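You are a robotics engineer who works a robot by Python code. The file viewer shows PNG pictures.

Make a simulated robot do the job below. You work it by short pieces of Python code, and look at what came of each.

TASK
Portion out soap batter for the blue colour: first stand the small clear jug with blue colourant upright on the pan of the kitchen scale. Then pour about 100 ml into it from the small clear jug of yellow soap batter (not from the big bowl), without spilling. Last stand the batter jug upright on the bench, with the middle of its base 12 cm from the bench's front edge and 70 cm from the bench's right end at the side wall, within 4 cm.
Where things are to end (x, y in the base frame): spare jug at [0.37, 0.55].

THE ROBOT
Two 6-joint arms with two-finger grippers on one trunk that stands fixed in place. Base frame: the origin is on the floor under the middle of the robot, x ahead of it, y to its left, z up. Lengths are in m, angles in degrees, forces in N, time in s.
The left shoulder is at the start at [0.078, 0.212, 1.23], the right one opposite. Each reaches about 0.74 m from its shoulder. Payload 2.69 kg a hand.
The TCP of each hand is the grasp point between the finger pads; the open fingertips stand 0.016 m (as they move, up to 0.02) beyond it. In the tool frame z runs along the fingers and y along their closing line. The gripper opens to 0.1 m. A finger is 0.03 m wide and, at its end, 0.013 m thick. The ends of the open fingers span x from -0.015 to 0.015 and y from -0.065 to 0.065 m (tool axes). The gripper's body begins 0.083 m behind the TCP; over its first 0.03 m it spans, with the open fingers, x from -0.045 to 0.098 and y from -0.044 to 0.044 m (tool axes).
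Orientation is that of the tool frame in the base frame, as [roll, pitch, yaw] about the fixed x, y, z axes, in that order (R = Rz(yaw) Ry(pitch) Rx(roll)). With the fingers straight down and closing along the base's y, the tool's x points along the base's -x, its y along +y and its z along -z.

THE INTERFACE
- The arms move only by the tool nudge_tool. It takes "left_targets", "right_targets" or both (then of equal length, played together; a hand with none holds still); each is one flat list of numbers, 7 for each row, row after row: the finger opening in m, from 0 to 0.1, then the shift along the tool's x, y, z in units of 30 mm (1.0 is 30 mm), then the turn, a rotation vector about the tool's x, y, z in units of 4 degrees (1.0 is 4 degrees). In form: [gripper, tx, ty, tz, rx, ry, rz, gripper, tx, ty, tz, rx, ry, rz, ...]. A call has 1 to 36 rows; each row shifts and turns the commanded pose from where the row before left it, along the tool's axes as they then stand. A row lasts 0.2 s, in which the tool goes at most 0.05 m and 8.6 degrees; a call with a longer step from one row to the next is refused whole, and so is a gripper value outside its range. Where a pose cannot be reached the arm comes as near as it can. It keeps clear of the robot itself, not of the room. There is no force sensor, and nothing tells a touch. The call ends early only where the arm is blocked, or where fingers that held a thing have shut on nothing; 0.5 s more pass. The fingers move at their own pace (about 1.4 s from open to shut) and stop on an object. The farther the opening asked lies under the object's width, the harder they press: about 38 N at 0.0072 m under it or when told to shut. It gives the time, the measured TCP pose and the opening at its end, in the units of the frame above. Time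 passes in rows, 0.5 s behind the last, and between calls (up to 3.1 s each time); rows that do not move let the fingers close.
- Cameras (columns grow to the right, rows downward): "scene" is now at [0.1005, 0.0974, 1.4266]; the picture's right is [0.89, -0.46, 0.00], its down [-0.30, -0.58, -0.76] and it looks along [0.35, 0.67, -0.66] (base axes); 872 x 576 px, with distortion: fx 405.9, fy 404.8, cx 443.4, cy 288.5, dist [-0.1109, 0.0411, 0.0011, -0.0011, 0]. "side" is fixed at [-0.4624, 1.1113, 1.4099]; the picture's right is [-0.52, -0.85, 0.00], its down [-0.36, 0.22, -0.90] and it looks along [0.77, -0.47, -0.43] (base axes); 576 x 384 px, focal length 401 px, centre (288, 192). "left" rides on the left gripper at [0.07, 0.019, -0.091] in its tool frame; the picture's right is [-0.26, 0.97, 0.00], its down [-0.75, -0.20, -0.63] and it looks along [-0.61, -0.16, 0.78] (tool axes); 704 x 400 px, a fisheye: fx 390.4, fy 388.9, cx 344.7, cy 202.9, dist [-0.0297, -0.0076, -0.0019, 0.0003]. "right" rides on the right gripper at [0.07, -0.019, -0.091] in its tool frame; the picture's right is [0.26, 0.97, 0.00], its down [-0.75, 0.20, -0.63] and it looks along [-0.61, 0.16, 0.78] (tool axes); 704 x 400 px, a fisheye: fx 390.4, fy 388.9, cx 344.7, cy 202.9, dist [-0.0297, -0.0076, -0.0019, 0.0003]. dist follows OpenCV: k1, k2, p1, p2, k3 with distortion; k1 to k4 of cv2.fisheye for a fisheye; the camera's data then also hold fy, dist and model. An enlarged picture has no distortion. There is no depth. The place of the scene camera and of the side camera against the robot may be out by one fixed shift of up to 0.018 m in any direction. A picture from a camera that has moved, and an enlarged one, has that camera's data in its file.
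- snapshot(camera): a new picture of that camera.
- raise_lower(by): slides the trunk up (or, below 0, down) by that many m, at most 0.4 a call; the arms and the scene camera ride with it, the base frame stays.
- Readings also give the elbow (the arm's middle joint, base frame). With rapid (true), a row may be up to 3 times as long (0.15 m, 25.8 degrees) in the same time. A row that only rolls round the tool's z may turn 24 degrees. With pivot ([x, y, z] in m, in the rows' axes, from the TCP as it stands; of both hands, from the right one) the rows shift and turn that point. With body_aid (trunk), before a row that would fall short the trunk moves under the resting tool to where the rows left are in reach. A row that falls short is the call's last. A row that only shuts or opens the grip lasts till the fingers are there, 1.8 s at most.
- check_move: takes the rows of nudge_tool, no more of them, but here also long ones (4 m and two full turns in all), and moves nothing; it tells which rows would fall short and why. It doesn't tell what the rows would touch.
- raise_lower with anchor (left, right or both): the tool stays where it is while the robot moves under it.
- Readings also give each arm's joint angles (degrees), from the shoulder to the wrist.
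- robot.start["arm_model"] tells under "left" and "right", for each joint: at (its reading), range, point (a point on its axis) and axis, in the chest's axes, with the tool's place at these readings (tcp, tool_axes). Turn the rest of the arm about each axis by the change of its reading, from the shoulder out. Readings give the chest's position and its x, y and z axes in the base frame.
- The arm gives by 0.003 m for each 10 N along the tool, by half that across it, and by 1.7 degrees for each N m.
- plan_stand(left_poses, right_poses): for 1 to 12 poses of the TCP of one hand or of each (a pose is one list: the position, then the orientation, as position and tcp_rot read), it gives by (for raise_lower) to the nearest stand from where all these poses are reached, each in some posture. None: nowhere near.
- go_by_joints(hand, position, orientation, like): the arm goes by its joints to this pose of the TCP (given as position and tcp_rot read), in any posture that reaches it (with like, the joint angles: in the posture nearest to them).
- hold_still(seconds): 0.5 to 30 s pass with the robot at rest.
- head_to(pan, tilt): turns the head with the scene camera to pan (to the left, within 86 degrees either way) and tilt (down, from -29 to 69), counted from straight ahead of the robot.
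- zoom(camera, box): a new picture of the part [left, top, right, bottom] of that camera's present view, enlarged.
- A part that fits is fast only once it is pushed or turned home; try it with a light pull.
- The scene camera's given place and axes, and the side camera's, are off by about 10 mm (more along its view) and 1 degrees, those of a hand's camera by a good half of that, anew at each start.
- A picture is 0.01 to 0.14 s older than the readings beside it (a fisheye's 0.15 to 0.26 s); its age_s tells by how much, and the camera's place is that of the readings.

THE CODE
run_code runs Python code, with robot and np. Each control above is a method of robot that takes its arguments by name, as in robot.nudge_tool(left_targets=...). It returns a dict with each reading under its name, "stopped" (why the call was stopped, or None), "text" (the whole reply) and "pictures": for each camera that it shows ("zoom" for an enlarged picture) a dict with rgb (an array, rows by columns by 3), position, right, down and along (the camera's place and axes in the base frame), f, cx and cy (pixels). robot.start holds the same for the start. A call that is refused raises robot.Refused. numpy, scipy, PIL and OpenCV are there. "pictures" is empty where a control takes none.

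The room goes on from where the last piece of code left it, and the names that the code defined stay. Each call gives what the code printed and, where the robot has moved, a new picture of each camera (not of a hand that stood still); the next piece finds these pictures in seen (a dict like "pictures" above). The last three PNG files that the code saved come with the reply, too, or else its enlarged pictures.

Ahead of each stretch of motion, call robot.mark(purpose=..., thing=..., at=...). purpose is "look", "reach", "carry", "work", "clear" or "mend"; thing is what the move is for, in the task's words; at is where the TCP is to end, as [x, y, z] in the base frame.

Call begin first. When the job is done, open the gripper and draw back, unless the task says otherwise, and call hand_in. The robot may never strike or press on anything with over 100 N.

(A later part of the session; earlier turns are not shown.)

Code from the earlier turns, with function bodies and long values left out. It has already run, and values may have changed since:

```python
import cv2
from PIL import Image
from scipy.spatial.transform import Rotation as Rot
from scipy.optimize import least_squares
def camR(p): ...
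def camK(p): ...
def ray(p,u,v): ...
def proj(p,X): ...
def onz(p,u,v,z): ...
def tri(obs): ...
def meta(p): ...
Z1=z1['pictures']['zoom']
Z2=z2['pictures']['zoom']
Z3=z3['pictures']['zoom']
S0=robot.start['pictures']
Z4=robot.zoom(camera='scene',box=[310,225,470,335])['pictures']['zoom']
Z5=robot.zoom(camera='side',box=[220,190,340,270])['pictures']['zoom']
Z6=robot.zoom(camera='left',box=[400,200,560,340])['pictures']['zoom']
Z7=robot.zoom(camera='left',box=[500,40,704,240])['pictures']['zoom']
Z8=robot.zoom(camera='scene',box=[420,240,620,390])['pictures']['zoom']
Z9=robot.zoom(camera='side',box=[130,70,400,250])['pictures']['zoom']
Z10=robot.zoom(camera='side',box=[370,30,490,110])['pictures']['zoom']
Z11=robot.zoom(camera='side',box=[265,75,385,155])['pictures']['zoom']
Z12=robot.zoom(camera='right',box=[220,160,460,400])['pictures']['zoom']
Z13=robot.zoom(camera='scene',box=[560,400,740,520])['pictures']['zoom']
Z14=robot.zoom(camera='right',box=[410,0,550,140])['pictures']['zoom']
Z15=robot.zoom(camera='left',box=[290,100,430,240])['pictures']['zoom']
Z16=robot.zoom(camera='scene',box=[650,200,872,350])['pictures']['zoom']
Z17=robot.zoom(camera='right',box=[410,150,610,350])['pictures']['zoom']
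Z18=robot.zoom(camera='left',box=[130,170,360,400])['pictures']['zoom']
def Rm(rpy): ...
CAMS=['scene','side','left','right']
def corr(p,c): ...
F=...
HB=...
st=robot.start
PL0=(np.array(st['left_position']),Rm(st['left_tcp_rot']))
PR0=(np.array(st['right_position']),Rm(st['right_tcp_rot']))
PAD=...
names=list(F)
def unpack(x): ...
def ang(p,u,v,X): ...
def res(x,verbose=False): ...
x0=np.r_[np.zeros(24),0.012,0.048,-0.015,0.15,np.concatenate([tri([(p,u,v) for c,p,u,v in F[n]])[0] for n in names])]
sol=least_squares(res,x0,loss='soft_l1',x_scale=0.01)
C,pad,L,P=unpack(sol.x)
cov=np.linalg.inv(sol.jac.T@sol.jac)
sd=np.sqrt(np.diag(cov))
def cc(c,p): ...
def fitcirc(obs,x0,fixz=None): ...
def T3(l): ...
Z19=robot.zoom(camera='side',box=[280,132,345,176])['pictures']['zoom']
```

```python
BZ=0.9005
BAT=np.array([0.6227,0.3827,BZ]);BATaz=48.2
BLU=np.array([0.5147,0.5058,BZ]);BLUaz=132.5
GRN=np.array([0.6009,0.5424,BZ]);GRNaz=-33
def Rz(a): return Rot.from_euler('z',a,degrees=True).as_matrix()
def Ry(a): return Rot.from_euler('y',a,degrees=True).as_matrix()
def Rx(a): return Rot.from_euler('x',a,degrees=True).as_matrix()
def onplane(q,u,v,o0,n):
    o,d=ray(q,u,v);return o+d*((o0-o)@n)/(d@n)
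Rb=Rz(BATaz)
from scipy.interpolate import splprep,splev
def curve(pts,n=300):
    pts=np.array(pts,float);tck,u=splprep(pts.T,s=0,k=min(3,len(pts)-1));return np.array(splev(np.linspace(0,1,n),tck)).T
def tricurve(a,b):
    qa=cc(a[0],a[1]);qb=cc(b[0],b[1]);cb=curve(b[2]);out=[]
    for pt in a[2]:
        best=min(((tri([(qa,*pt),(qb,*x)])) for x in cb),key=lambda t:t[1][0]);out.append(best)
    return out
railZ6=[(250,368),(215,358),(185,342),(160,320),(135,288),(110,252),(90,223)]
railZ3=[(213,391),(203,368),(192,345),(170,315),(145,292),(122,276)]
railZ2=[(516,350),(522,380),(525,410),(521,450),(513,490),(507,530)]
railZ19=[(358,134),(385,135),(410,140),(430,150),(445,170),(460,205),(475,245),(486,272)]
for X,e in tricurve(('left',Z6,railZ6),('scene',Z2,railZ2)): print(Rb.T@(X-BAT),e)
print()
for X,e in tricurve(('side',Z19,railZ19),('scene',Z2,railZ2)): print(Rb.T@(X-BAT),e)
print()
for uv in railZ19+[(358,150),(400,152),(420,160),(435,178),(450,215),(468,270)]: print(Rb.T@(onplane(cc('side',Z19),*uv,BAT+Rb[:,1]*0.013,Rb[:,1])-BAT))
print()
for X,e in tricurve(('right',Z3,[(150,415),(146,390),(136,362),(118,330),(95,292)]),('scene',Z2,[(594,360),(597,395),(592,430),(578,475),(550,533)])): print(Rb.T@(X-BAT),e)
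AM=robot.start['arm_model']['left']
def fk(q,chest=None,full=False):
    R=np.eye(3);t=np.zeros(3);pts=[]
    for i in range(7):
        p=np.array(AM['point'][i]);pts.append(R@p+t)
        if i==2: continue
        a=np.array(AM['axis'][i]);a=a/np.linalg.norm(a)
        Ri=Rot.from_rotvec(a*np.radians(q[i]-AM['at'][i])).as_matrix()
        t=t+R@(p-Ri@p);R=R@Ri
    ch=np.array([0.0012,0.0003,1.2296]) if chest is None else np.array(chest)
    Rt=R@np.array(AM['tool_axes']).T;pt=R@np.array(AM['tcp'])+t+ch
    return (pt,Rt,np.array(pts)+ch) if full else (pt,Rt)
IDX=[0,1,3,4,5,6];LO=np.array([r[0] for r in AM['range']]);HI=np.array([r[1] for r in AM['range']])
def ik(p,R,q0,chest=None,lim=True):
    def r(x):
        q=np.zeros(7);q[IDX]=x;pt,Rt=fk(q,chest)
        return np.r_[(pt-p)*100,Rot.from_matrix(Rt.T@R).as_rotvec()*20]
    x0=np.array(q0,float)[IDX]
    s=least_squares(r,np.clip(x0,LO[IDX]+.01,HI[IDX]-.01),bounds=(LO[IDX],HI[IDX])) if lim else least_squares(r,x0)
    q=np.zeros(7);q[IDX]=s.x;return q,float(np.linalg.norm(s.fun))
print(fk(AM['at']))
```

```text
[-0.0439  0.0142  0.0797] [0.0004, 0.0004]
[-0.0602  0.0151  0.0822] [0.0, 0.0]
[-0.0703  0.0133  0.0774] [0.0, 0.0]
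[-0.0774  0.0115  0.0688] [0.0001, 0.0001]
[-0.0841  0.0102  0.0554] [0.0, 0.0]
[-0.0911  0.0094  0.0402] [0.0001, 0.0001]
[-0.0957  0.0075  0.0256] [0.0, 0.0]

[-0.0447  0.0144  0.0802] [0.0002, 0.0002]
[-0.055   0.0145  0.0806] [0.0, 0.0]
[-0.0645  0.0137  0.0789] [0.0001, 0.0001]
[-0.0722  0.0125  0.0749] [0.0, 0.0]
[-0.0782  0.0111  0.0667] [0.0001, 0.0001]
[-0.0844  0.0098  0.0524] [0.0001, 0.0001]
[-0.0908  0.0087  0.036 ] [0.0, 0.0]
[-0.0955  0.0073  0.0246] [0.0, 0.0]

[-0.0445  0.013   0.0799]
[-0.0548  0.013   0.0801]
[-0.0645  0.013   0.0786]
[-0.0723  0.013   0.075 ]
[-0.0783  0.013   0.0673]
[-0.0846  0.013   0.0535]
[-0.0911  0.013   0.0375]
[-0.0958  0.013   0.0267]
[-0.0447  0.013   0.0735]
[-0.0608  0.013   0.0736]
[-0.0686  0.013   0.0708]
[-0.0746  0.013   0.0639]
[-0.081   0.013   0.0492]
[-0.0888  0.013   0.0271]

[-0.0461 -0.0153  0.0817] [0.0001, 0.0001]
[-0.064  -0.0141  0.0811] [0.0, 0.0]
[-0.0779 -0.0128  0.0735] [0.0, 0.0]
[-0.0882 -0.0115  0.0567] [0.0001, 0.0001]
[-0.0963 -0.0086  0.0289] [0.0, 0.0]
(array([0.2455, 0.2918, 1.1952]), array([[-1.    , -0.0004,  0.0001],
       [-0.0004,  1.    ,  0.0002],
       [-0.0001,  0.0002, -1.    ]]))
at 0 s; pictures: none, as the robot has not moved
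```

```python
X,e=T3([('scene',Z8,410,70),('side',Z10,334,178)]);print('hinge',PL0[1].T@(X-PL0[0]),e)
X,e=T3([('left',Z18,259,94),('side',Z10,333,330)]);print('pad low corner',PL0[1].T@(X-PL0[0]),e)
def Rtool(az,alpha,cam):
    # fingers point to azimuth az, alpha below horizontal; cam=+1 camera on top/spout side, -1 below/handle side
    a=np.radians(alpha);z=np.array([np.cos(a),0,-np.sin(a)]);x=cam*np.array([np.sin(a),0,np.cos(a)])
    return Rz(az)@np.c_[x,np.cross(z,x),z]
def chain(poses,q0,chest=None,n=6):
    q=np.array(q0,float);p0,R0=fk(q,chest)
    for name,p,R in poses:
        rv=Rot.from_matrix(R0.T@R).as_rotvec();w=0
        for s in np.linspace(0,1,n+1)[1:]:
            q,e=ik(p0+(np.array(p)-p0)*s,R0@Rot.from_rotvec(rv*s).as_matrix(),q,chest);w=max(w,e)
        print(name,q.round(0),round(e,2),round(w,2),'elbow',fk(q,chest,True)[2][3].round(2));p0,R0=np.array(p),R
    return q
SC=np.array([0.282,0.708,0.926])
def dirv(a): return np.array([np.cos(np.radians(a)),np.sin(np.radians(a)),0])
q0=robot.start['left_joint angles']
for cam in (1,-1):
    print('blue cam',cam)
    q=chain([('blue',BLU-0.059*dirv(BLUaz)+[0,0,0.077],Rtool(BLUaz,90,cam)),('place',SC-0.059*dirv(170)+[0,0,0.077],Rtool(170,90,cam))],q0)
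    for cam2,al in ((1,35),(-1,45)):
        print(' body cam',cam2)
        chain([('bat',BAT+[0,0,0.05],Rtool(BATaz,al,cam2)),('pre',SC-0.1*dirv(70)+[0,0,0.1],Rtool(70,al,cam2)),('pour',SC-0.07*dirv(70)+[0,0,0.13],Rtool(70,al+65,cam2)),('fin',[0.37,0.55,0.956],Rtool(60,al,cam2))],q)
    for cam2 in (1,-1):
        print(' handle cam',cam2)
        chain([('bat',BAT-0.059*dirv(BATaz)+[0,0,0.077],Rtool(BATaz,90,cam2)),('pre',SC-0.16*dirv(120)+[0,0,0.13],Rtool(120,90,cam2)),('pour',SC-0.07*dirv(120)+[0,0,0.2],Rtool(120,155,cam2)),('fin',np.array([0.37,0.55,0.984])-0.059*dirv(110),Rtool(110,90,cam2))],q)
```

```text
hinge [ 0.0131 -0.0334 -0.077 ] [0.0004, 0.0004]
pad low corner [ 0.0137 -0.0516  0.0035] [0.0006, 0.0006]
blue cam 1
blue [ -57.  147.    0.   92.  -96.   -6. -172.] 16.95 16.95 elbow [0.22 0.4  1.38]
place [ -57.  125.    0.   79.  -87.   24. -172.] 13.76 14.84 elbow [0.14 0.46 1.34]
 body cam 1
bat [ -39.  147.    0.  111. -164.   14. -172.] 25.96 25.96 elbow [0.2  0.38 1.42]
pre [ -66.  145.    0.  125. -155.   71. -172.] 6.08 20.43 elbow [0.23 0.41 1.35]
pour [ -66.  124.    0.   47. -164.  -75. -172.] 11.92 13.37 elbow [0.14 0.47 1.33]
fin [ -64.  147.    0.  114. -164.   44. -172.] 7.81 11.43 elbow [0.23 0.4  1.36]
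 body cam -1
bat [ -57.  147.    0.  103.  -14.  -19. -170.] 17.34 17.34 elbow [0.22 0.4  1.38]
pre [ -66.  131.    0.  132.   27.  -78. -172.] 11.39 11.59 elbow [0.17 0.45 1.34]
pour [ -66.  119.    0.   45.  -18.   81. -172.] 3.65 13.47 elbow [0.12 0.48 1.32]
fin [ -60.  147.    0.  100. -136.   23.  -35.] 3.95 3.95 elbow [0.23 0.4  1.37]
 handle cam 1
bat [ -39.  147.    0.  103. -164.  -20. -172.] 21.56 21.56 elbow [0.2  0.39 1.42]
pre [ -66.  142.    0.   59. -164.  -58. -118.] 8.28 17.2 elbow [0.21 0.42 1.35]
pour [ -66.  119.    0.   35. -146.  -98. -119.] 8.94 8.94 elbow [0.12 0.48 1.32]
fin [ -65.  147.    0.   81. -164.  -36. -128.] 6.3 6.68 elbow [0.23 0.4  1.36]
 handle cam -1
bat [ -51.  147.    0.   99.    4.   18. -172.] 15.56 15.56 elbow [0.22 0.39 1.39]
pre [ -60.  132.    0.   60.  -20.   61. -105.] 0.0 11.25 elbow [0.17 0.45 1.35]
pour [ -66.  107.    0.   49.   25.   91. -133.] 8.53 8.53 elbow [0.07 0.49 1.3 ]
fin [ -66.  143.    0.   78.  -13.   41. -109.] 0.45 6.36 elbow [0.22 0.42 1.35]
blue cam -1
blue [ -66.  147.    0.   80.   16.   29. -106.] 10.71 10.71 elbow [0.23 0.4  1.35]
place [-66. 122.   0.  57. -19.  47. -68.] 6.55 7.99 elbow [0.13 0.47 1.33]
 body cam 1
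bat [-58. 147.   0. 104. -17. -27.  10.] 17.8 17.8 elbow [0.23 0.4  1.37]
pre [-53.  92.   0. 126.   4. -78. -46.] 2.51 12.31 elbow [0.01 0.5  1.26]
pour [  -4.   97.    0.   65.  105.  -97. -135.] 0.0 6.41 elbow [0.09 0.5  1.26]
fin [-66. 134.   0. 119.  13. -52. -15.] 3.91 3.91 elbow [0.18 0.45 1.34]
 body cam -1
bat [ -57.  147.    0.  103.  -14.  -19. -170.] 17.34 17.34 elbow [0.22 0.4  1.38]
pre [ -66.  131.    0.  132.   27.  -78. -172.] 11.39 11.59 elbow [0.17 0.45 1.34]
pour [ -66.  119.    0.   45.  -18.   81. -172.] 3.65 13.47 elbow [0.12 0.48 1.32]
fin [ -60.  147.    0.  100. -136.   23.  -35.] 3.95 3.95 elbow [0.23 0.4  1.37]
 handle cam 1
bat [-53. 147.   0. 100.  18.  17. -10.] 15.34 15.34 elbow [0.22 0.39 1.39]
pre [-60. 132.   0.  60. -20.  61.  75.] 0.0 11.25 elbow [0.17 0.45 1.35]
pour [-66. 107.   0.  49.  25.  91.  47.] 8.53 8.53 elbow [0.07 0.49 1.3 ]
fin [-66. 143.   0.  78. -13.  41.  71.] 0.46 6.36 elbow [0.22 0.42 1.35]
 handle cam -1
bat [ -51.  147.    0.   99.    4.   18. -172.] 15.56 15.56 elbow [0.22 0.39 1.39]
pre [ -60.  132.    0.   60.  -20.   61. -105.] 0.0 11.25 elbow [0.17 0.45 1.35]
pour [ -66.  107.    0.   49.   25.   91. -133.] 8.53 8.53 elbow [0.07 0.49 1.3 ]
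fin [ -66.  143.    0.   78.  -13.   41. -109.] 0.45 6.36 elbow [0.22 0.42 1.35]
at 0 s; pictures: none, as the robot has not moved
```

```python
PT=np.array(AM['point']);AX=np.array(AM['axis']);AX[IDX]/=np.linalg.norm(AX[IDX],axis=1)[:,None];AT=np.array(AM['at'])
KS=[np.array([[0,-a[2],a[1]],[a[2],0,-a[0]],[-a[1],a[0],0]]) for a in AX];K2=[k@k for k in KS]
TA=np.array(AM['tool_axes']).T;TC=np.array(AM['tcp']);I3=np.eye(3)
def fkj(q,h):
    R=I3;t=np.array([0.0012,0.0003,h]);ps=[];as_=[]
    for i in IDX:
        ps.append(R@PT[i]+t);as_.append(R@AX[i])
        a=np.radians(q[i]-AT[i]);Ri=I3+np.sin(a)*KS[i]+(1-np.cos(a))*K2[i]
        t=t+R@(PT[i]-Ri@PT[i]);R=R@Ri
    p=R@TC+t;ps=np.array(ps);as_=np.array(as_)
    return p,R@TA,np.vstack([np.cross(as_,p-ps).T,as_.T]),ps
def logR(R): return cv2.Rodrigues(R)[0].ravel()
W=np.array([1,1,1,.2,.2,.2])
def ik2(p,R,q0,h,it=40,lim=True):
    q=np.array(q0,float)
    for k in range(it):
        pt,Rt,J,_=fkj(q,h);e=np.r_[p-pt,logR(R@Rt.T)]*W;n=np.linalg.norm(e)
        if n<1e-5:break
        Jw=J*W[:,None];dq=np.linalg.solve(Jw.T@Jw+(1e-6+0.02*n*n)*np.eye(6),Jw.T@e)
        m=np.abs(dq).max()
        if m>0.5:dq*=0.5/m
        q[IDX]+=np.degrees(dq)
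        if lim:q=np.clip(q,LO,HI)
    return q,n
rng=np.random.default_rng(0)
def allik(p,R,h,n=40):
    out=[]
    for k in range(n):
        q,e=ik2(np.array(p),R,rng.uniform(LO,HI),h,lim=False);q=(q+180)%360-180
        if e<1e-4 and np.all(q>=LO-1e-6) and np.all(q<=HI+1e-6) and not any(np.abs(q-o).max()<2 for o in out): out.append(q)
    return sorted(out,key=lambda q:q[4])
keys=[('start',PL0[0],PL0[1])]
for al in (90,60,40):
  for cam in (1,-1):
    keys+=[(f'blue {al} {cam}',BLU-0.062*dirv(BLUaz)+[0,0,0.077],Rtool(BLUaz,al,cam)),(f'place {al} {cam}',SC-0.062*dirv(135)+[0,0,0.077],Rtool(135,al,cam))]
for cam2,al in ((1,25),(1,40),(-1,45)):
    keys+=[(f'bat {al} {cam2}',BAT+[0,0,0.05],Rtool(BATaz,al,cam2)),('pre',SC-0.1*dirv(70)+[0,0,0.1],Rtool(70,al,cam2)),('pour',SC-0.07*dirv(70)+[0,0,0.13],Rtool(70,al+65,cam2)),('fin',[0.37,0.55,0.956],Rtool(60,al,cam2))]
import time;t0=time.time()
for h in (1.23,1.37):
    print('h',h)
    for n,p,R in keys:
        p=np.array(p)+([0,0,h-1.23] if n=='start' else 0)
        print(n,[list(q[IDX].round().astype(int).tolist()) for q in allik(p,R,h,24)])
print(time.time()-t0)
```

```text
h 1.23
start [[25, 117, 126, -54, 94, -141]]
blue 90 1 []
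place 90 1 [[29, 79, 23, -118, 93, 78], [20, 76, 57, 69, -99, -71]]
blue 90 -1 []
place 90 -1 [[28, 79, 23, -118, 93, -101], [20, 76, 57, 69, -99, 109]]
blue 60 1 []
place 60 1 [[31, 73, 44, -151, 104, 93], [28, 61, 59, 25, -112, -72]]
blue 60 -1 []
place 60 -1 [[31, 73, 44, -151, 104, -87], [28, 61, 59, 25, -112, 108]]
blue 40 1 []
place 40 1 [[34, 50, 47, -6, -109, -77]]
blue 40 -1 []
place 40 -1 [[34, 50, 47, -6, -109, 103]]
bat 25 1 [[34, 8, 59, -50, -58, -109], [32, 21, 79, 150, 70, 54]]
pre []
pour []
fin [[-11, 35, 109, -27, -72, -105]]
bat 40 1 [[39, 11, 63, -29, -71, -122]]
pre []
pour [[26, 87, 18, -113, 111, 5], [12, 89, 55, 92, -110, -139]]
fin [[-9, 74, 110, -157, 78, 83], [-9, 46, 115, -2, -85, -106]]
bat 45 -1 [[41, 13, 62, -22, -75, 55]]
pre []
pour []
fin [[-8, 77, 106, -149, 76, -99], [-8, 50, 116, 7, -87, 75]]
h 1.37
start [[25, 117, 126, -54, 94, -141]]
blue 90 1 []
place 90 1 []
blue 90 -1 []
place 90 -1 []
blue 60 1 []
place 60 1 []
blue 60 -1 []
place 60 -1 []
blue 40 1 []
place 40 1 []
blue 40 -1 []
place 40 -1 []
bat 25 1 [[50, 12, 14, 115, 40, 101], [43, 13, 30, 123, 44, 90]]
pre [[-29, 40, 97, -33, -60, -78]]
pour [[-7, 79, 46, -93, 78, 23], [-13, 81, 78, 84, -76, -126]]
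fin [[-8, 23, 74, -51, -46, -82], [-9, 38, 92, 153, 59, 83]]
bat 40 1 [[42, 19, 36, 154, 48, 65]]
pre [[-31, 50, 106, -6, -65, -85]]
pour [[39, 66, 8, 53, -95, -169], [16, 70, 41, 73, -100, -150]]
fin [[-7, 28, 85, -21, -57, -105]]
bat 45 -1 [[45, 21, 32, 162, 48, -120]]
pre [[-32, 80, 101, -156, 58, -80], [-32, 55, 108, 2, -66, 95]]
pour []
fin [[-6, 30, 88, -12, -61, 71]]
4.095854759216309
at 0 s; pictures: none, as the robot has not moved
```

```python
from scipy.spatial import cKDTree
def jugr(th,z):
    r=0.040+0.0052*z/0.085
    return r+0.0108*np.exp(-(th/np.radians(15))**2)*np.clip((z-0.058)/0.027,0,1)**1.5
HP=np.array([(0.044,0.077,0.0157),(0.062,0.077,0.015),(0.071,0.073,0.014),(0.077,0.065,0.013),(0.083,0.051,0.0115),(0.094,0.022,0.009)])
def jugpts():
    o=[]
    for z in np.linspace(0,0.086,30):
        th=np.linspace(-np.pi,np.pi,120,endpoint=False);r=jugr(th,z)+(0.001 if z>0.082 else 0);o.append(np.c_[r*np.cos(th),r*np.sin(th),np.full_like(th,z)])
    body=np.vstack(o);h=[]
    for a,b in zip(HP[:-1],HP[1:]):
        t=(b-a)[:2]/np.linalg.norm((b-a)[:2]);n=np.array([-t[1],t[0]])
        for s in np.linspace(0,1,10):
            c=a+(b-a)*s
            for k in (-0.004,0,0.004):
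                for w in np.linspace(-1,1,9): h.append([-(c[0]+k*n[0]),w*c[2],c[1]+k*n[1]])
    return body,np.array(h)
JB,JH=jugpts()
def fingerpts(width=0.1):
    o=[];rot=np.arcsin((width/2-0.0334)/0.0788)-np.arcsin((0.05-0.0334)/0.0788)
    for z in np.linspace(-0.077,0.016,32):
        yi=np.interp(z,[-0.077,-0.0225,-0.022,0.004,0.016],[0.036,0.052,0.046,0.051,0.053]);yo=np.interp(z,[-0.077,-0.02,0.016],[0.05,0.063,0.066])
        for x in np.linspace(-0.015,0.015,7):
            for y in np.linspace(yi,yo,4):
                dy,dz=y-0.0334,z+0.077;y2=0.0334+dy*np.cos(rot)+dz*np.sin(rot);z2=-0.077-dy*np.sin(rot)+dz*np.cos(rot)
                o+=[[x,y2,z2],[x,-y2,z2]]
    return np.array(o)
FP=fingerpts();FPc=fingerpts(0.085)
BODY=np.array([[x,y,z] for x in np.linspace(-0.045,0.098,20) for y in np.linspace(-0.044,0.044,12) for z in (-0.083,-0.1,-0.113)])
def world(P,t,R): return P@R.T+t
def mind(A,B): return float(cKDTree(A).query(B)[0].min())
gp=world(np.vstack([JB,JH]),GRN,Rz(GRNaz));bb=world(JB,BLU,Rz(BLUaz));bh=world(JH,BLU,Rz(BLUaz));tb=world(JB,BAT,Rz(BATaz));th_=world(JH,BAT,Rz(BATaz))
for al,z in ((25,0.036),(32,0.034)):
  for az in (0,5,10,15,20,25,30):
    R=Rtool(az,al,1);t=BLU+[0,0,z]
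    sw=np.vstack([world(FP,t-R[:,2]*s,R) for s in np.linspace(0,0.08,17)])
    swh=np.vstack([world(FP,t-dirv(az)*s,R) for s in np.linspace(0,0.08,17)])
    cl=world(FPc,t,R)
    print(al,az,'green %.4f handle %.4f body(axial) %.4f body(horiz) %.4f closed-upper %.4f'%(mind(gp,sw),mind(bh,sw),mind(bb,sw),mind(bb,swh),mind(bb[bb[:,2]>BZ+0.068],cl)), 'low',(world(BODY,t,R)[:,2].min()-BZ).round(3))
for al,z in ((20,0.045),(25,0.045),(30,0.045),(35,0.045),(40,0.045),(25,0.055),(30,0.055),(35,0.055)):
    R=Rtool(BATaz,al,1);t=BAT+[0,0,z]
    sw=np.vstack([world(FP,t-R[:,2]*s,R) for s in np.linspace(0,0.12,25)])
    print('bat',al,z,'fingers-body %.4f palm-handle %.4f closed-rim %.4f'%(mind(tb,sw),0.083+((th_-t)@R)[:,2].min(),mind(tb[tb[:,2]>BZ+0.082],world(FPc,t,R))))
```

```text
25 0 green 0.0051 handle 0.0251 body(axial) 0.0044 body(horiz) 0.0044 closed-upper 0.0064 low 0.03
25 5 green 0.0046 handle 0.0199 body(axial) 0.0044 body(horiz) 0.0044 closed-upper 0.0059 low 0.03
25 10 green 0.0042 handle 0.0155 body(axial) 0.0044 body(horiz) 0.0044 closed-upper 0.0056 low 0.03
25 15 green 0.0075 handle 0.0128 body(axial) 0.0044 body(horiz) 0.0044 closed-upper 0.0057 low 0.03
25 20 green 0.0108 handle 0.0121 body(axial) 0.0044 body(horiz) 0.0044 closed-upper 0.0060 low 0.03
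25 25 green 0.0159 handle 0.0118 body(axial) 0.0043 body(horiz) 0.0043 closed-upper 0.0065 low 0.03
25 30 green 0.0215 handle 0.0121 body(axial) 0.0044 body(horiz) 0.0044 closed-upper 0.0070 low 0.03
32 0 green 0.0058 handle 0.0259 body(axial) 0.0039 body(horiz) 0.0039 closed-upper 0.0042 low 0.04
32 5 green 0.0052 handle 0.0208 body(axial) 0.0039 body(horiz) 0.0039 closed-upper 0.0037 low 0.04
32 10 green 0.0046 handle 0.0166 body(axial) 0.0039 body(horiz) 0.0039 closed-upper 0.0037 low 0.04
32 15 green 0.0072 handle 0.0141 body(axial) 0.0039 body(horiz) 0.0039 closed-upper 0.0034 low 0.04
32 20 green 0.0104 handle 0.0134 body(axial) 0.0039 body(horiz) 0.0039 closed-upper 0.0037 low 0.04
32 25 green 0.0150 handle 0.0132 body(axial) 0.0039 body(horiz) 0.0039 closed-upper 0.0043 low 0.04
32 30 green 0.0204 handle 0.0129 body(axial) 0.0039 body(horiz) 0.0039 closed-upper 0.0048 low 0.04
bat 20 0.045 fingers-body 0.0043 palm-handle -0.0015 closed-rim 0.0129
bat 25 0.045 fingers-body 0.0039 palm-handle 0.0008 closed-rim 0.0098
bat 30 0.045 fingers-body 0.0032 palm-handle 0.0023 closed-rim 0.0068
bat 35 0.045 fingers-body 0.0029 palm-handle 0.0045 closed-rim 0.0042
bat 40 0.045 fingers-body 0.0029 palm-handle 0.0066 closed-rim 0.0022
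bat 25 0.055 fingers-body 0.0032 palm-handle 0.0050 closed-rim 0.0041
bat 30 0.055 fingers-body 0.0028 palm-handle 0.0073 closed-rim 0.0027
bat 35 0.055 fingers-body 0.0023 palm-handle 0.0102 closed-rim 0.0016
at 0 s; pictures: none, as the robot has not moved
```

```python
LIP=np.array([0.056,0,0.085])
def seq(alb=28,al=30,azp=70,azs=70,azf=55,zg=0.05):
    Rg=Rtool(31,alb,1);tg=BLU+[0,0,0.036];Rs=Rtool(azs,alb,1);ts=SC+[0,0,0.036]
    R1=Rtool(BATaz,al,1);t1=BAT+[0,0,zg]
    o=[('A0',tg-0.09*Rg[:,2],Rg),('A1',tg,Rg),('A2',tg+[-0.02,0,0.07],Rg),('A3',ts+[0,0,0.04],Rs),('A4',ts,Rs),('A5',ts-0.09*Rs[:,2],Rs),('B0',t1-0.13*R1[:,2],R1),('B1',t1,R1),('B2',t1+[-0.02,0,0.07],R1)]
    for th,lz,back in ((0,0.04,0.08),(20,0.04,0.05),(40,0.028,0.02),(65,0.02,0.02),(30,0.04,0.04),(0,0.04,0.08)):
        Rj=Rz(azp)@Ry(th);lip=SC+[0,0,0.086+lz]-back*dirv(azp)
        o.append((f'P{th}',lip+Rj@(np.array([0,0,zg])-LIP),Rtool(azp,al+th,1)))
    Rf=Rtool(azf,al,1);tf=np.array([0.37,0.55,0.906+zg])
    o+=[('F0',tf+[0,0,0.04],Rf),('F1',tf,Rf),('F2',tf-0.13*Rf[:,2],Rf)]
    return o
def chain2(poses,q,h,n=6,pr=True):
    p0,R0=poses[0][1:];worst=0
    for name,p,R in poses:
        rv=logR(R0.T@R);w=0;sm=9
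        for s in np.linspace(0,1,n+1)[1:]:
            q,e=ik2(p0+(np.array(p)-p0)*s,R0@Rot.from_rotvec(rv*s).as_matrix(),q,h);w=max(w,e)
            sm=min(sm,np.linalg.svd(fkj(q,h)[2]*W[:,None])[1][-1])
        ps=fkj(q,h)[3]
        if pr: print(name,q[IDX].round(0),'err %.4f'%w,'smin %.3f'%sm,'elbow',ps[2].round(2),'wrist',ps[4].round(2))
        p0,R0=np.array(p),R;worst=max(worst,w)
    return q,worst
for h in (1.23,1.28,1.32):
    o=seq();sols=allik(o[0][1],o[0][2],h,40);print('h',h,[s[IDX].round().tolist() for s in sols])
    for s_ in sols:
        if s_[5]<0: chain2(o,s_,h)
        else: print('other',s_.round(),chain2(o,s_,h,pr=False)[1])
```

```text
h 1.23 [[-6.0, 33.0, 118.0, -10.0, -63.0, -131.0]]
A0 [  -6.   33.  118.  -10.  -63. -131.] err 0.0000 smin 0.082 elbow [0.07 0.37 0.99] wrist [0.29 0.37 1.07]
A1 [   5.   32.   92.   -9.  -47. -132.] err 0.0000 smin 0.074 elbow [0.13 0.37 0.99] wrist [0.36 0.41 1.03]
A2 [   3.   42.  108.   -0.  -61. -130.] err 0.0000 smin 0.078 elbow [0.11 0.41 1.02] wrist [0.34 0.41 1.1 ]
A3 [-37.  79.  99.   1. -58. -66.] err 0.0000 smin 0.043 elbow [-0.    0.49  1.19] wrist [0.22 0.54 1.1 ]
A4 [-28.  65.  93.  -6. -56. -76.] err 0.0000 smin 0.050 elbow [-0.    0.47  1.12] wrist [0.22 0.54 1.06]
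A5 [-51.  84. 119.  -4. -72. -52.] err 0.0000 smin 0.017 elbow [-0.01  0.49  1.23] wrist [0.19 0.46 1.1 ]
B0 [  28.   -7.   93.  -53.  -81. -132.] err 0.0000 smin 0.046 elbow [0.23 0.16 0.99] wrist [0.43 0.17 1.12]
B1 [  35.    9.   61.  -42.  -63. -115.] err 0.0000 smin 0.069 elbow [0.27 0.23 1.01] wrist [0.5  0.25 1.05]
B2 [  35.   10.   79.  -36.  -77. -127.] err 0.0000 smin 0.073 elbow [0.27 0.24 1.02] wrist [0.48 0.25 1.12]
P0 [-66. 108. 133.  -2. -79. -22.] err 0.0142 smin 0.024 elbow [0.07 0.49 1.3 ] wrist [0.2  0.4  1.12]
P20 [-61. 118. 130.  24. -62. -32.] err 0.1018 smin 0.026 elbow [0.12 0.48 1.33] wrist [0.24 0.41 1.13]
P40 [-41. 121. 111.  88. -46. -87.] err 0.1392 smin 0.019 elbow [0.12 0.47 1.35] wrist [0.31 0.51 1.19]
P65 [ -25.  111.   73.  122.  -78. -135.] err 0.1040 smin 0.008 elbow [0.1  0.48 1.32] wrist [0.27 0.65 1.27]
P30 [-26.  93. 128.  61. -80. -78.] err 0.1393 smin 0.005 elbow [0.06 0.5  1.24] wrist [0.29 0.45 1.16]
P0 [-60.  92. 134.  -3. -82. -41.] err 0.1295 smin 0.004 elbow [0.   0.49 1.26] wrist [0.18 0.41 1.11]
F0 [-66. 137. 119.   1. -66.  -6.] err 0.0606 smin 0.014 elbow [0.19 0.44 1.35] wrist [0.29 0.4  1.13]
F1 [-66. 144. 116.  -0. -68.   4.] err 0.1410 smin 0.064 elbow [0.22 0.42 1.35] wrist [0.31 0.38 1.13]
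F2 [-66. 136. 144.   1. -94.  -6.] err 0.1200 smin 0.045 elbow [0.19 0.44 1.35] wrist [0.23 0.32 1.14]
h 1.28 [[-8.0, 27.0, 109.0, -16.0, -52.0, -131.0]]
A0 [  -8.   27.  109.  -16.  -52. -131.] err 0.0000 smin 0.075 elbow [0.06 0.34 1.02] wrist [0.29 0.37 1.07]
A1 [   5.   28.   81.  -16.  -37. -128.] err 0.0000 smin 0.055 elbow [0.13 0.35 1.03] wrist [0.36 0.41 1.03]
A2 [   1.   36.  100.   -6.  -52. -131.] err 0.0000 smin 0.060 elbow [0.11 0.38 1.05] wrist [0.34 0.41 1.1 ]
A3 [-27.  63.  91.  -8. -55. -78.] err 0.0000 smin 0.079 elbow [-0.    0.47  1.16] wrist [0.22 0.54 1.1 ]
A4 [-22.  55.  82. -15. -50. -80.] err 0.0000 smin 0.072 elbow [0.01 0.44 1.12] wrist [0.22 0.54 1.06]
A5 [-35.  59. 110. -14. -69. -75.] err 0.0000 smin 0.065 elbow [-0.04  0.45  1.16] wrist [0.19 0.46 1.1 ]
B0 [  24.   -8.   86.  -55.  -73. -124.] err 0.0000 smin 0.075 elbow [0.21 0.16 1.03] wrist [0.43 0.17 1.12]
B1 [  35.    8.   49.  -48.  -54. -104.] err 0.0000 smin 0.056 elbow [0.27 0.23 1.06] wrist [0.5  0.25 1.05]
B2 [  32.    8.   72.  -40.  -68. -121.] err 0.0000 smin 0.061 elbow [0.26 0.24 1.05] wrist [0.48 0.25 1.12]
P0 [-40.  56. 125. -16. -80. -77.] err 0.0000 smin 0.051 elbow [-0.06  0.44  1.15] wrist [0.17 0.41 1.12]
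P20 [-66. 116. 124.  16. -48. -29.] err 0.0778 smin 0.009 elbow [0.1  0.48 1.37] wrist [0.23 0.44 1.16]
P40 [-55. 122. 110.  81. -29. -83.] err 0.1273 smin 0.025 elbow [0.13 0.47 1.39] wrist [0.28 0.52 1.2 ]
P65 [ -66.  134.   59.  164.  -61. -163.] err 0.0840 smin 0.006 elbow [0.18 0.45 1.39] wrist [0.28 0.65 1.3 ]
P30 [-39.  92. 127.  55. -66. -78.] err 0.1355 smin 0.003 elbow [0.03 0.5  1.29] wrist [0.25 0.46 1.17]
P0 [-40.  56. 125. -16. -80. -77.] err 0.1207 smin 0.003 elbow [-0.06  0.44  1.15] wrist [0.17 0.41 1.12]
F0 [ -14.   39.  111.  -18.  -70. -107.] err 0.0000 smin 0.057 elbow [0.03 0.39 1.06] wrist [0.27 0.4  1.1 ]
F1 [ -13.   34.  103.  -23.  -62. -105.] err 0.0000 smin 0.079 elbow [0.03 0.37 1.04] wrist [0.27 0.4  1.06]
F2 [ -20.   18.  134.  -32.  -80. -124.] err 0.0000 smin 0.069 elbow [-0.01  0.3   1.02] wrist [0.2  0.31 1.12]
h 1.32 [[-8.0, 23.0, 100.0, -21.0, -43.0, -128.0]]
A0 [  -8.   23.  100.  -21.  -43. -128.] err 0.0000 smin 0.062 elbow [0.06 0.33 1.06] wrist [0.29 0.37 1.07]
A1 [   7.   26.   68.  -26.  -27. -120.] err 0.0000 smin 0.036 elbow [0.13 0.34 1.07] wrist [0.36 0.41 1.03]
A2 [   1.   32.   92.  -12.  -44. -129.] err 0.0000 smin 0.042 elbow [0.1  0.36 1.08] wrist [0.34 0.41 1.1 ]
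A3 [-22.  55.  82. -15. -50. -80.] err 0.0000 smin 0.068 elbow [0.01 0.44 1.16] wrist [0.22 0.54 1.1 ]
A4 [-17.  48.  72. -23. -44. -79.] err 0.0000 smin 0.060 elbow [0.02 0.43 1.13] wrist [0.22 0.54 1.06]
A5 [-31.  49. 102. -21. -63. -79.] err 0.0000 smin 0.065 elbow [-0.04  0.42  1.15] wrist [0.19 0.46 1.1 ]
B0 [  21.   -8.   79.  -58.  -67. -117.] err 0.0000 smin 0.076 elbow [0.2  0.17 1.06] wrist [0.43 0.17 1.12]
B1 [ 36.   8.  35. -56. -46. -91.] err 0.0000 smin 0.041 elbow [0.27 0.23 1.11] wrist [0.5  0.25 1.05]
B2 [  30.    8.   65.  -44.  -62. -114.] err 0.0000 smin 0.048 elbow [0.25 0.23 1.09] wrist [0.48 0.25 1.12]
P0 [-35.  45. 117. -23. -73. -83.] err 0.0000 smin 0.076 elbow [-0.06  0.4   1.15] wrist [0.17 0.41 1.12]
P20 [-54.  91. 121.  18. -58. -54.] err 0.0113 smin 0.010 elbow [0.01 0.49 1.34] wrist [0.2  0.47 1.19]
P40 [-52. 112. 109.  72. -34. -84.] err 0.0934 smin 0.004 elbow [0.09 0.49 1.4 ] wrist [0.26 0.54 1.23]
P65 [ -66.  136.   61.  164.  -54. -164.] err 0.1292 smin 0.004 elbow [0.19 0.44 1.44] wrist [0.29 0.64 1.33]
P30 [-66. 122. 118.  37. -26. -44.] err 0.0988 smin 0.011 elbow [0.13 0.47 1.42] wrist [0.25 0.47 1.2 ]
P0 [-66. 126. 127.  -6. -81.   6.] err 0.2089 smin 0.008 elbow [0.15 0.46 1.42] wrist [0.24 0.39 1.21]
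F0 [-66. 147. 114.  -2. -70.  15.] err 0.2222 smin 0.050 elbow [0.23 0.41 1.44] wrist [0.32 0.38 1.22]
F1 [-66. 147. 112.  -3. -72.  22.] err 0.2784 smin 0.073 elbow [0.23 0.41 1.44] wrist [0.33 0.38 1.22]
F2 [-66. 147. 139.   1. -96.  19.] err 0.2608 smin 0.051 elbow [0.23 0.41 1.44] wrist [0.25 0.31 1.22]
at 0 s; pictures: none, as the robot has not moved
```

```python
def pourpose(th,azp,al,zg=0.05,SCp=None):
    SCp=SC if SCp is None else SCp
    lz=np.interp(th,[0,20,40,65],[0.10,0.05,0.028,0.02]);back=np.interp(th,[0,20,40,65],[0.07,0.04,0.02,0.02])
    Rj=Rz(azp)@Ry(th);lip=SCp+[0,0,0.086+lz]-back*dirv(azp)
    return lip+Rj@(np.array([0,0,zg])-LIP),Rtool(azp,al+th,1)
def smin(q,h): return np.linalg.svd(fkj(q,h)[2]*W[:,None])[1][-1]
t0=time.time()
for al in (25,):
  for h in (1.15,1.25,1.31,1.35,1.38):
    for azp in (20,40,55,70,85,100,115):
        sols=allik(*pourpose(52,azp,al),h,16);txt=[]
        for s_ in sols:
            rngs=[]
            for ths in (range(52,76,3),range(52,-3,-4)):
                q=s_.copy();last=52;ql=q;sm=1
                for th in ths:
                    q2,e=ik2(*pourpose(th,azp,al),q,h)
                    if e>1e-4 or np.abs(q2-q).max()>25: break
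                    q=q2;last=th;sm=min(sm,smin(q,h))
                rngs.append((last,q[IDX].round().astype(int).tolist(),round(float(sm),3)))
            if rngs[0][0]>=64 and rngs[1][0]<=32: print(al,h,azp,rngs[1],rngs[0])
print(time.time()-t0)
```

```text
25 1.15 115 (16, [-48, 145, 71, -75, 70, 110], 0.03) (67, [-65, 127, 28, -14, 89, 53], 0.017)
25 1.15 115 (16, [-43, 146, 101, 95, -69, -40], 0.019) (64, [-51, 137, 50, 157, -78, -107], 0.015)
25 1.25 100 (12, [1, 84, 103, -147, 110, 103], 0.022) (73, [15, 88, 32, -97, 102, 47], 0.022)
25 1.25 115 (24, [16, 77, 80, -147, 112, 97], 0.042) (73, [23, 86, 27, -104, 102, 60], 0.025)
25 1.31 85 (4, [-17, 83, 118, -161, 100, 109], 0.02) (73, [6, 84, 35, -94, 95, 32], 0.024)
25 1.31 100 (12, [0, 72, 101, -159, 108, 100], 0.045) (73, [12, 82, 32, -97, 95, 46], 0.031)
25 1.31 100 (0, [2, 39, 102, -27, -111, -93], 0.034) (73, [3, 85, 66, 92, -92, -103], 0.033)
25 1.31 115 (20, [14, 67, 79, -160, 110, 97], 0.051) (73, [18, 81, 27, -103, 95, 59], 0.028)
25 1.31 115 (20, [13, 48, 86, 4, -115, -78], 0.045) (73, [9, 82, 62, 87, -94, -90], 0.032)
25 1.35 70 (12, [-38, 92, 115, -161, 68, 118], 0.03) (73, [4, 80, 33, -96, 92, 15], 0.034)
25 1.35 85 (12, [-18, 77, 109, -159, 90, 105], 0.047) (73, [7, 79, 32, -98, 92, 30], 0.033)
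25 1.35 85 (0, [-16, 39, 111, -27, -94, -90], 0.036) (73, [-1, 81, 66, 89, -90, -119], 0.036)
25 1.35 100 (16, [-1, 67, 95, -161, 101, 99], 0.055) (73, [12, 78, 29, -100, 91, 44], 0.031)
25 1.35 100 (0, [1, 34, 95, -31, -104, -89], 0.048) (73, [4, 79, 64, 86, -91, -105], 0.036)
25 1.35 115 (24, [12, 64, 74, -158, 103, 98], 0.056) (73, [19, 76, 23, -105, 90, 56], 0.026)
25 1.35 115 (0, [17, 34, 72, -31, -109, -82], 0.052) (73, [10, 76, 59, 81, -92, -92], 0.033)
25 1.38 20 (24, [-55, 72, 75, 6, 17, -105], 0.016) (73, [11, 77, 16, -110, 87, -48], 0.019)
25 1.38 20 (32, [-53, 93, 79, 153, -15, 128], 0.018) (73, [1, 76, 54, 77, -90, 165], 0.029)
25 1.38 40 (28, [-58, 84, 81, -61, 1, -10], 0.008) (73, [5, 78, 26, -103, 89, -21], 0.029)
25 1.38 40 (28, [-59, 78, 94, -3, -12, -74], 0.018) (73, [-3, 78, 61, 82, -89, -170], 0.034)
25 1.38 55 (24, [-50, 95, 100, -156, 32, 108], 0.024) (73, [5, 77, 29, -101, 89, -3], 0.032)
25 1.38 55 (0, [-51, 55, 106, -40, -47, -59], 0.033) (73, [-3, 78, 64, 84, -89, -152], 0.035)
25 1.38 70 (16, [-34, 82, 108, -161, 64, 107], 0.052) (73, [6, 77, 30, -100, 89, 13], 0.033)
25 1.38 70 (0, [-34, 42, 112, -30, -70, -81], 0.043) (73, [-1, 77, 64, 85, -89, -136], 0.037)
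25 1.38 85 (16, [-17, 71, 103, -160, 84, 101], 0.058) (73, [9, 76, 28, -101, 89, 28], 0.032)
25 1.38 85 (0, [-16, 34, 105, -31, -88, -88], 0.051) (73, [2, 76, 63, 84, -89, -121], 0.037)
25 1.38 100 (20, [-2, 64, 89, -160, 94, 98], 0.061) (73, [14, 74, 24, -103, 88, 41], 0.029)
25 1.38 100 (0, [0, 31, 90, -33, -99, -86], 0.057) (73, [6, 74, 60, 81, -90, -107], 0.036)
25 1.38 115 (24, [12, 60, 70, -162, 99, 98], 0.057) (73, [21, 73, 17, -108, 87, 53], 0.021)
25 1.38 115 (0, [17, 31, 66, -32, -104, -78], 0.056) (73, [12, 72, 55, 77, -90, -95], 0.032)
2.6964523792266846
at 0 s; pictures: none, as the robot has not moved
```

```python
o=seq(azs=88,azp=90,azf=75)
qA=allik(o[0][1],o[0][2],1.23,40)[0]
q,_=chain2(o[:8],qA,1.23)
h2=1.375
t1=BAT+[0,0,0.05+h2-1.23]
o2=[('lift',t1,Rtool(BATaz,30,1))]+[(f'P{th}',*pourpose(th,90,30)) for th in (0,20,30,40,50,60,68,40,20,0)]+o[-3:]
chain2(o2,q,h2)
Rg=Rtool(31,28,1);tg=BLU+[0,0,0.036]
qA,e=ik2(tg-0.12*Rg[:,2],Rg,qA,1.23);print(qA,e)
qs=np.array(q0)
for s_ in np.linspace(0,1,11):
    p,R,J,ps=fkj(qs+(qA-qs)*s_,1.23);print(round(s_,1),p.round(3),R[:,2].round(2),R[:,0].round(2),ps[2].round(2),ps[4].round(2))
```

```text
A0 [  -6.   33.  118.  -10.  -63. -131.] err 0.0000 smin 0.082 elbow [0.07 0.37 0.99] wrist [0.29 0.37 1.07]
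A1 [   5.   32.   92.   -9.  -47. -132.] err 0.0000 smin 0.074 elbow [0.13 0.37 0.99] wrist [0.36 0.41 1.03]
A2 [   3.   42.  108.   -0.  -61. -130.] err 0.0000 smin 0.078 elbow [0.11 0.41 1.02] wrist [0.34 0.41 1.1 ]
A3 [-17.  67.  95.   3. -82. -79.] err 0.0000 smin 0.061 elbow [0.04 0.48 1.12] wrist [0.28 0.53 1.1 ]
A4 [-13.  58.  88.  -5. -77. -81.] err 0.0000 smin 0.064 elbow [0.04 0.46 1.08] wrist [0.28 0.53 1.06]
A5 [-16.  58. 112.  -5. -99. -81.] err 0.0000 smin 0.055 elbow [0.03 0.46 1.08] wrist [0.27 0.45 1.1 ]
B0 [  28.   -7.   93.  -53.  -81. -132.] err 0.0000 smin 0.068 elbow [0.23 0.16 0.99] wrist [0.43 0.17 1.12]
B1 [  35.    9.   61.  -42.  -63. -115.] err 0.0000 smin 0.069 elbow [0.27 0.23 1.01] wrist [0.5  0.25 1.05]
lift [  35.    9.   61.  -42.  -63. -115.] err 0.0000 smin 0.069 elbow [0.27 0.23 1.16] wrist [0.5  0.25 1.2 ]
P0 [-11.  37. 105. -24. -96. -89.] err 0.0000 smin 0.080 elbow [0.04 0.38 1.14] wrist [0.28 0.4  1.18]
P20 [-13.  52. 105.  12. -93. -82.] err 0.0000 smin 0.069 elbow [0.04 0.44 1.2 ] wrist [0.28 0.47 1.21]
P30 [-15.  63. 104.  31. -87. -79.] err 0.0000 smin 0.061 elbow [0.04 0.47 1.25] wrist [0.28 0.51 1.23]
P40 [-16.  71.  98.  50. -79. -83.] err 0.0000 smin 0.058 elbow [0.05 0.49 1.28] wrist [0.28 0.55 1.24]
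P50 [-14.  77.  91.  67. -76. -91.] err 0.0000 smin 0.052 elbow [0.06 0.49 1.31] wrist [0.28 0.59 1.26]
P60 [  -8.   78.   79.   80.  -80. -103.] err 0.0000 smin 0.046 elbow [0.08 0.49 1.31] wrist [0.28 0.63 1.27]
P68 [   2.   76.   65.   84.  -89. -115.] err 0.0000 smin 0.038 elbow [0.1  0.49 1.31] wrist [0.28 0.66 1.27]
P40 [-16.  71.  98.  50. -79. -83.] err 0.0000 smin 0.044 elbow [0.05 0.49 1.28] wrist [0.28 0.55 1.24]
P20 [-13.  52. 105.  12. -93. -82.] err 0.0000 smin 0.059 elbow [0.04 0.44 1.2 ] wrist [0.28 0.47 1.21]
P0 [-11.  37. 105. -24. -96. -89.] err 0.0000 smin 0.070 elbow [0.04 0.38 1.14] wrist [0.28 0.4  1.18]
F0 [ -1.  23.  82. -38. -70. -92.] err 0.0000 smin 0.081 elbow [0.09 0.33 1.11] wrist [0.32 0.38 1.1 ]
F1 [ -0.  21.  71. -43. -62. -84.] err 0.0000 smin 0.072 elbow [0.1  0.32 1.11] wrist [0.32 0.38 1.06]
F2 [  -7.    4.  100.  -54.  -78. -102.] err 0.0000 smin 0.076 elbow [0.06 0.23 1.09] wrist [0.29 0.27 1.12]
[  -9.6228   32.6567    0.      126.1591  -10.2902  -67.6859 -131.2461] 4.841607921522356e-06
0.0 [0.246 0.292 1.195] [-0.  0. -1.] [-1. -0.  0.] [0.08 0.46 1.37] [0.25 0.29 1.4 ]
0.1 [0.278 0.234 1.189] [ 0.09 -0.36 -0.93] [-1.   -0.03 -0.09] [0.1  0.48 1.34] [0.26 0.31 1.38]
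0.2 [0.31  0.187 1.207] [ 0.19 -0.66 -0.72] [-0.98 -0.14 -0.13] [0.11 0.49 1.3 ] [0.27 0.32 1.36]
0.3 [0.345 0.164 1.24 ] [ 0.31 -0.85 -0.43] [-0.95 -0.31 -0.08] [0.12 0.5  1.25] [0.28 0.34 1.33]
0.4 [0.384 0.17  1.275] [ 0.47 -0.88 -0.11] [-0.88 -0.48  0.07] [0.12 0.5  1.21] [0.29 0.35 1.3 ]
0.5 [0.425 0.206 1.296] [ 0.65 -0.75  0.15] [-0.75 -0.59  0.29] [0.12 0.49 1.16] [0.29 0.36 1.27]
0.6 [0.461 0.264 1.29 ] [ 0.82 -0.5   0.29] [-0.57 -0.61  0.55] [0.11 0.48 1.12] [0.29 0.37 1.23]
0.7 [0.486 0.331 1.252] [ 0.94 -0.19  0.28] [-0.34 -0.52  0.78] [0.1  0.46 1.08] [0.29 0.37 1.2 ]
0.8 [0.49  0.393 1.183] [0.99 0.11 0.12] [-0.07 -0.33  0.94] [0.08 0.43 1.04] [0.29 0.37 1.16]
0.9 [0.469 0.436 1.092] [ 0.93  0.34 -0.15] [ 0.18 -0.06  0.98] [0.07 0.4  1.01] [0.28 0.37 1.12]
1.0 [0.424 0.451 0.993] [ 0.76  0.45 -0.47] [0.4  0.24 0.88] [0.05 0.37 0.99] [0.27 0.36 1.09]
at 0 s; pictures: none, as the robot has not moved
```

```python
from PIL import ImageDraw
def rpy(R): return Rot.from_matrix(R).as_euler('xyz',degrees=True).round(3).tolist()
LAST=dict(robot.start)
def upd(r):
    global LAST
    LAST={**LAST,**r}
    print('stopped',r['stopped'],'| t',r.get('clock'),'pos',r.get('left_position'),'rot',r.get('left_tcp_rot'),'w',r.get('left_gripper_width'),'q',r.get('left_joint angles'),'chest',r.get('chest position'))
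    return r
def cur(): return np.array(LAST['left_position']),Rm(LAST['left_tcp_rot'])
def jugwire(t,R):
    th=np.linspace(-np.pi,np.pi,90);o=[]
    for z,dr in ((0.0005,-0.0005),(0.085,-0.0003)):
        r=jugr(th,z)+dr;o.append(np.c_[r*np.cos(th),r*np.sin(th),np.full_like(th,z)])
    for s in (1,-1): o.append(np.array([[-0.0445,s*.0145,.0805],[-0.06,s*.0145,.081],[-.0715,s*.013,.0765],[-.078,s*.0115,.068],[-.0845,s*.0105,.054],[-.096,s*.008,.026]]))
    return [world(x,t,R) for x in o]
def overlay(c,p,wires,fn,scale=1):
    im=Image.fromarray(np.asarray(p['rgb']).astype(np.uint8)).convert('RGB')
    if scale!=1: im=im.resize((int(im.width*scale),int(im.height*scale)),Image.LANCZOS)
    d=ImageDraw.Draw(im);q=cc(c,p)
    for w in wires:
        for u,v in proj(q,w)*scale: d.ellipse([u-1,v-1,u+1,v+1],fill=(255,0,0))
    im.save(fn)
pre=tg-0.11*Rg[:,2]
qA,e=ik2(pre,Rg,qA,1.23)
robot.mark(purpose='reach',thing='small clear jug with blue colourant',at=tg.round(4).tolist())
r=upd(robot.go_by_joints(hand='left',position=pre.round(4).tolist(),orientation=rpy(Rg),like=qA.round(1).tolist()))
print(r['text']);print(pre,rpy(Rg))
L1=robot.snapshot(camera='left')['pictures']['left']
overlay('left',L1,jugwire(BLU,Rz(BLUaz))+jugwire(GRN,Rz(GRNaz))+jugwire(BAT,Rz(BATaz)),'o1.png',1.5)
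```

```text
stopped None | t 3.7 pos [0.4325, 0.4561, 0.9874] rot [179.9, -62.1, 31.2] w 0.1001 q [-8.5, 32.8, 0.0, 123.6, -10.2, -66.3, -131.0] chest [0.0014, 0.0002, 1.2296]
clock: 3.7
left_position: [0.4325, 0.4561, 0.9874]
left_tcp_rot: [179.9, -62.1, 31.2]
left_gripper_width: 0.1001
left_joint angles: [-8.5, 32.8, 0.0, 123.6, -10.2, -66.3, -131.0]
left_elbow: [0.0523, 0.367, 0.9859]
right_position: [0.5264, 0.0456, 1.1939]
right_tcp_rot: [179.9, 0.0, -180.0]
right_gripper_width: 0.1002
right_joint angles: [105.0, 0.7, 0.0, 17.7, -157.0, 115.3, -152.7]
right_elbow: [0.3481, -0.0973, 1.3208]
trunk travel left (down, up): [-0.786, 0.154]
chest position: [0.0014, 0.0002, 1.2296]
chest axes: [[1.0, 0.0, -0.0003], [0.0, 1.0, -0.0001], [0.0003, 0.0001, 1.0]]
head pan, tilt: [62.6, 41.0]
[0.4314 0.4558 0.9881] [180.0, -62.0, 31.0]
at 4 s; pictures: scene, left, side, o1.png
```

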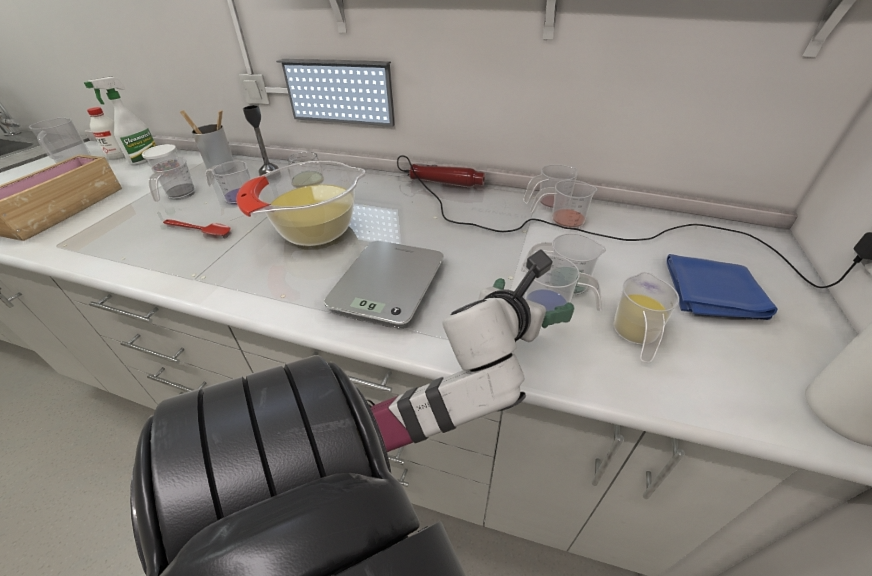

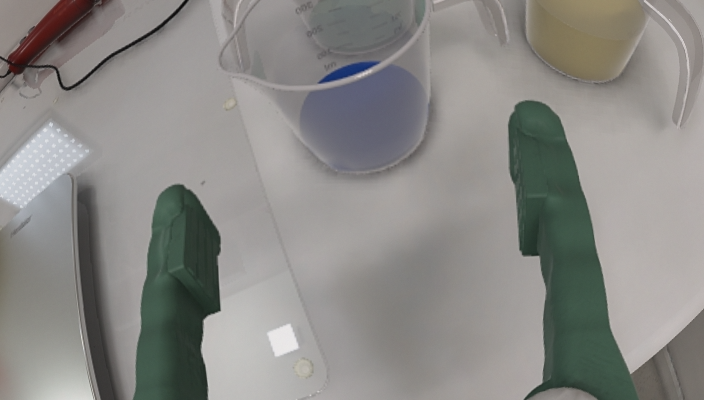

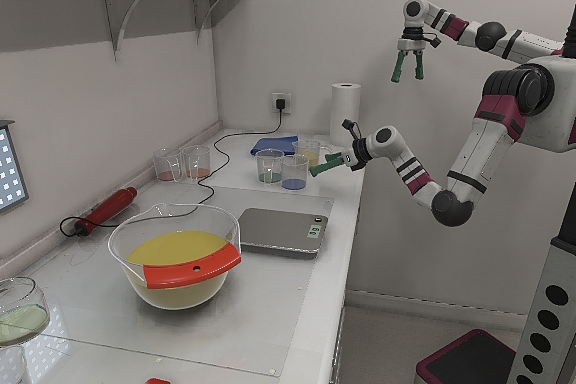

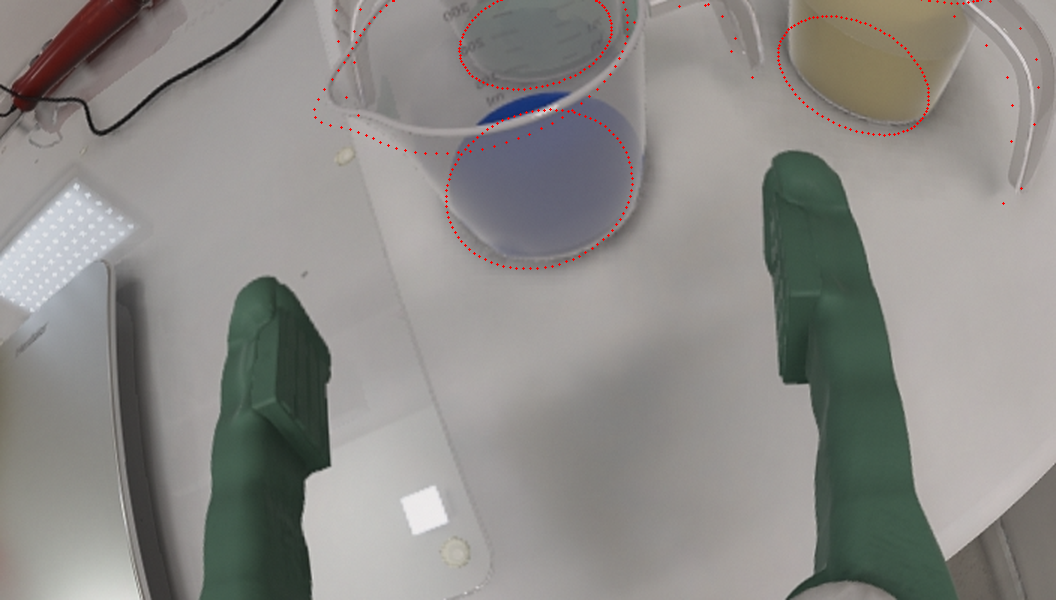

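```python
t,R=cur();print('cam in tool now',R.T@(L1['position']-t),(camR(L1)@R).round(4))
print('cam in tool start',PL0[1].T@(S0['left']['position']-PL0[0]),(camR(S0['left'])@PL0[1]).round(4))
print(Z6['position'],Z7['position'],Z15['position'])
print(fkj(LAST['left_joint angles'],1.2296)[0])
print(meta(seen['scene']))
Y0=robot.zoom(camera='scene',box=[135,135,335,235])['pictures']['zoom']
Y1=robot.zoom(camera='left',box=[180,0,450,200])['pictures']['zoom']
Y2=robot.zoom(camera='side',box=[270,130,366,194])['pictures']['zoom']
```

```text
cam in tool now [ 0.0711  0.0194 -0.0922] [[-0.2577  0.9662  0.0011]
 [-0.7501 -0.1994 -0.6306]
 [-0.6091 -0.1633  0.7761]]
cam in tool start [ 0.0663  0.0164 -0.0912] [[-0.2576  0.9663  0.0022]
 [-0.7503 -0.1986 -0.6305]
 [-0.6089 -0.1641  0.7761]]
[0.1778 0.3091 1.2848] [0.1778 0.3091 1.2848] [0.1778 0.3091 1.2848]
[0.4316 0.4561 0.9883]
{'position': array([0.1008, 0.0973, 1.4266]), 'right': array([ 0.8878, -0.4602, -0.0002]), 'down': array([-0.3019, -0.5821, -0.755 ]), 'along': array([ 0.3473,  0.6704, -0.6557]), 'f': 405.9, 'cx': 443.4, 'cy': 288.5, 'fy': 404.8, 'dist': array([-0.1109,  0.0411,  0.0011, -0.0011,  0.    ]), 'model': 'radial', 'age_s': 0.115, 'rgb': (576, 872, 3)}
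at 4 s; pictures: 025_zoom.png, 026_zoom.png, 027_zoom.png
```

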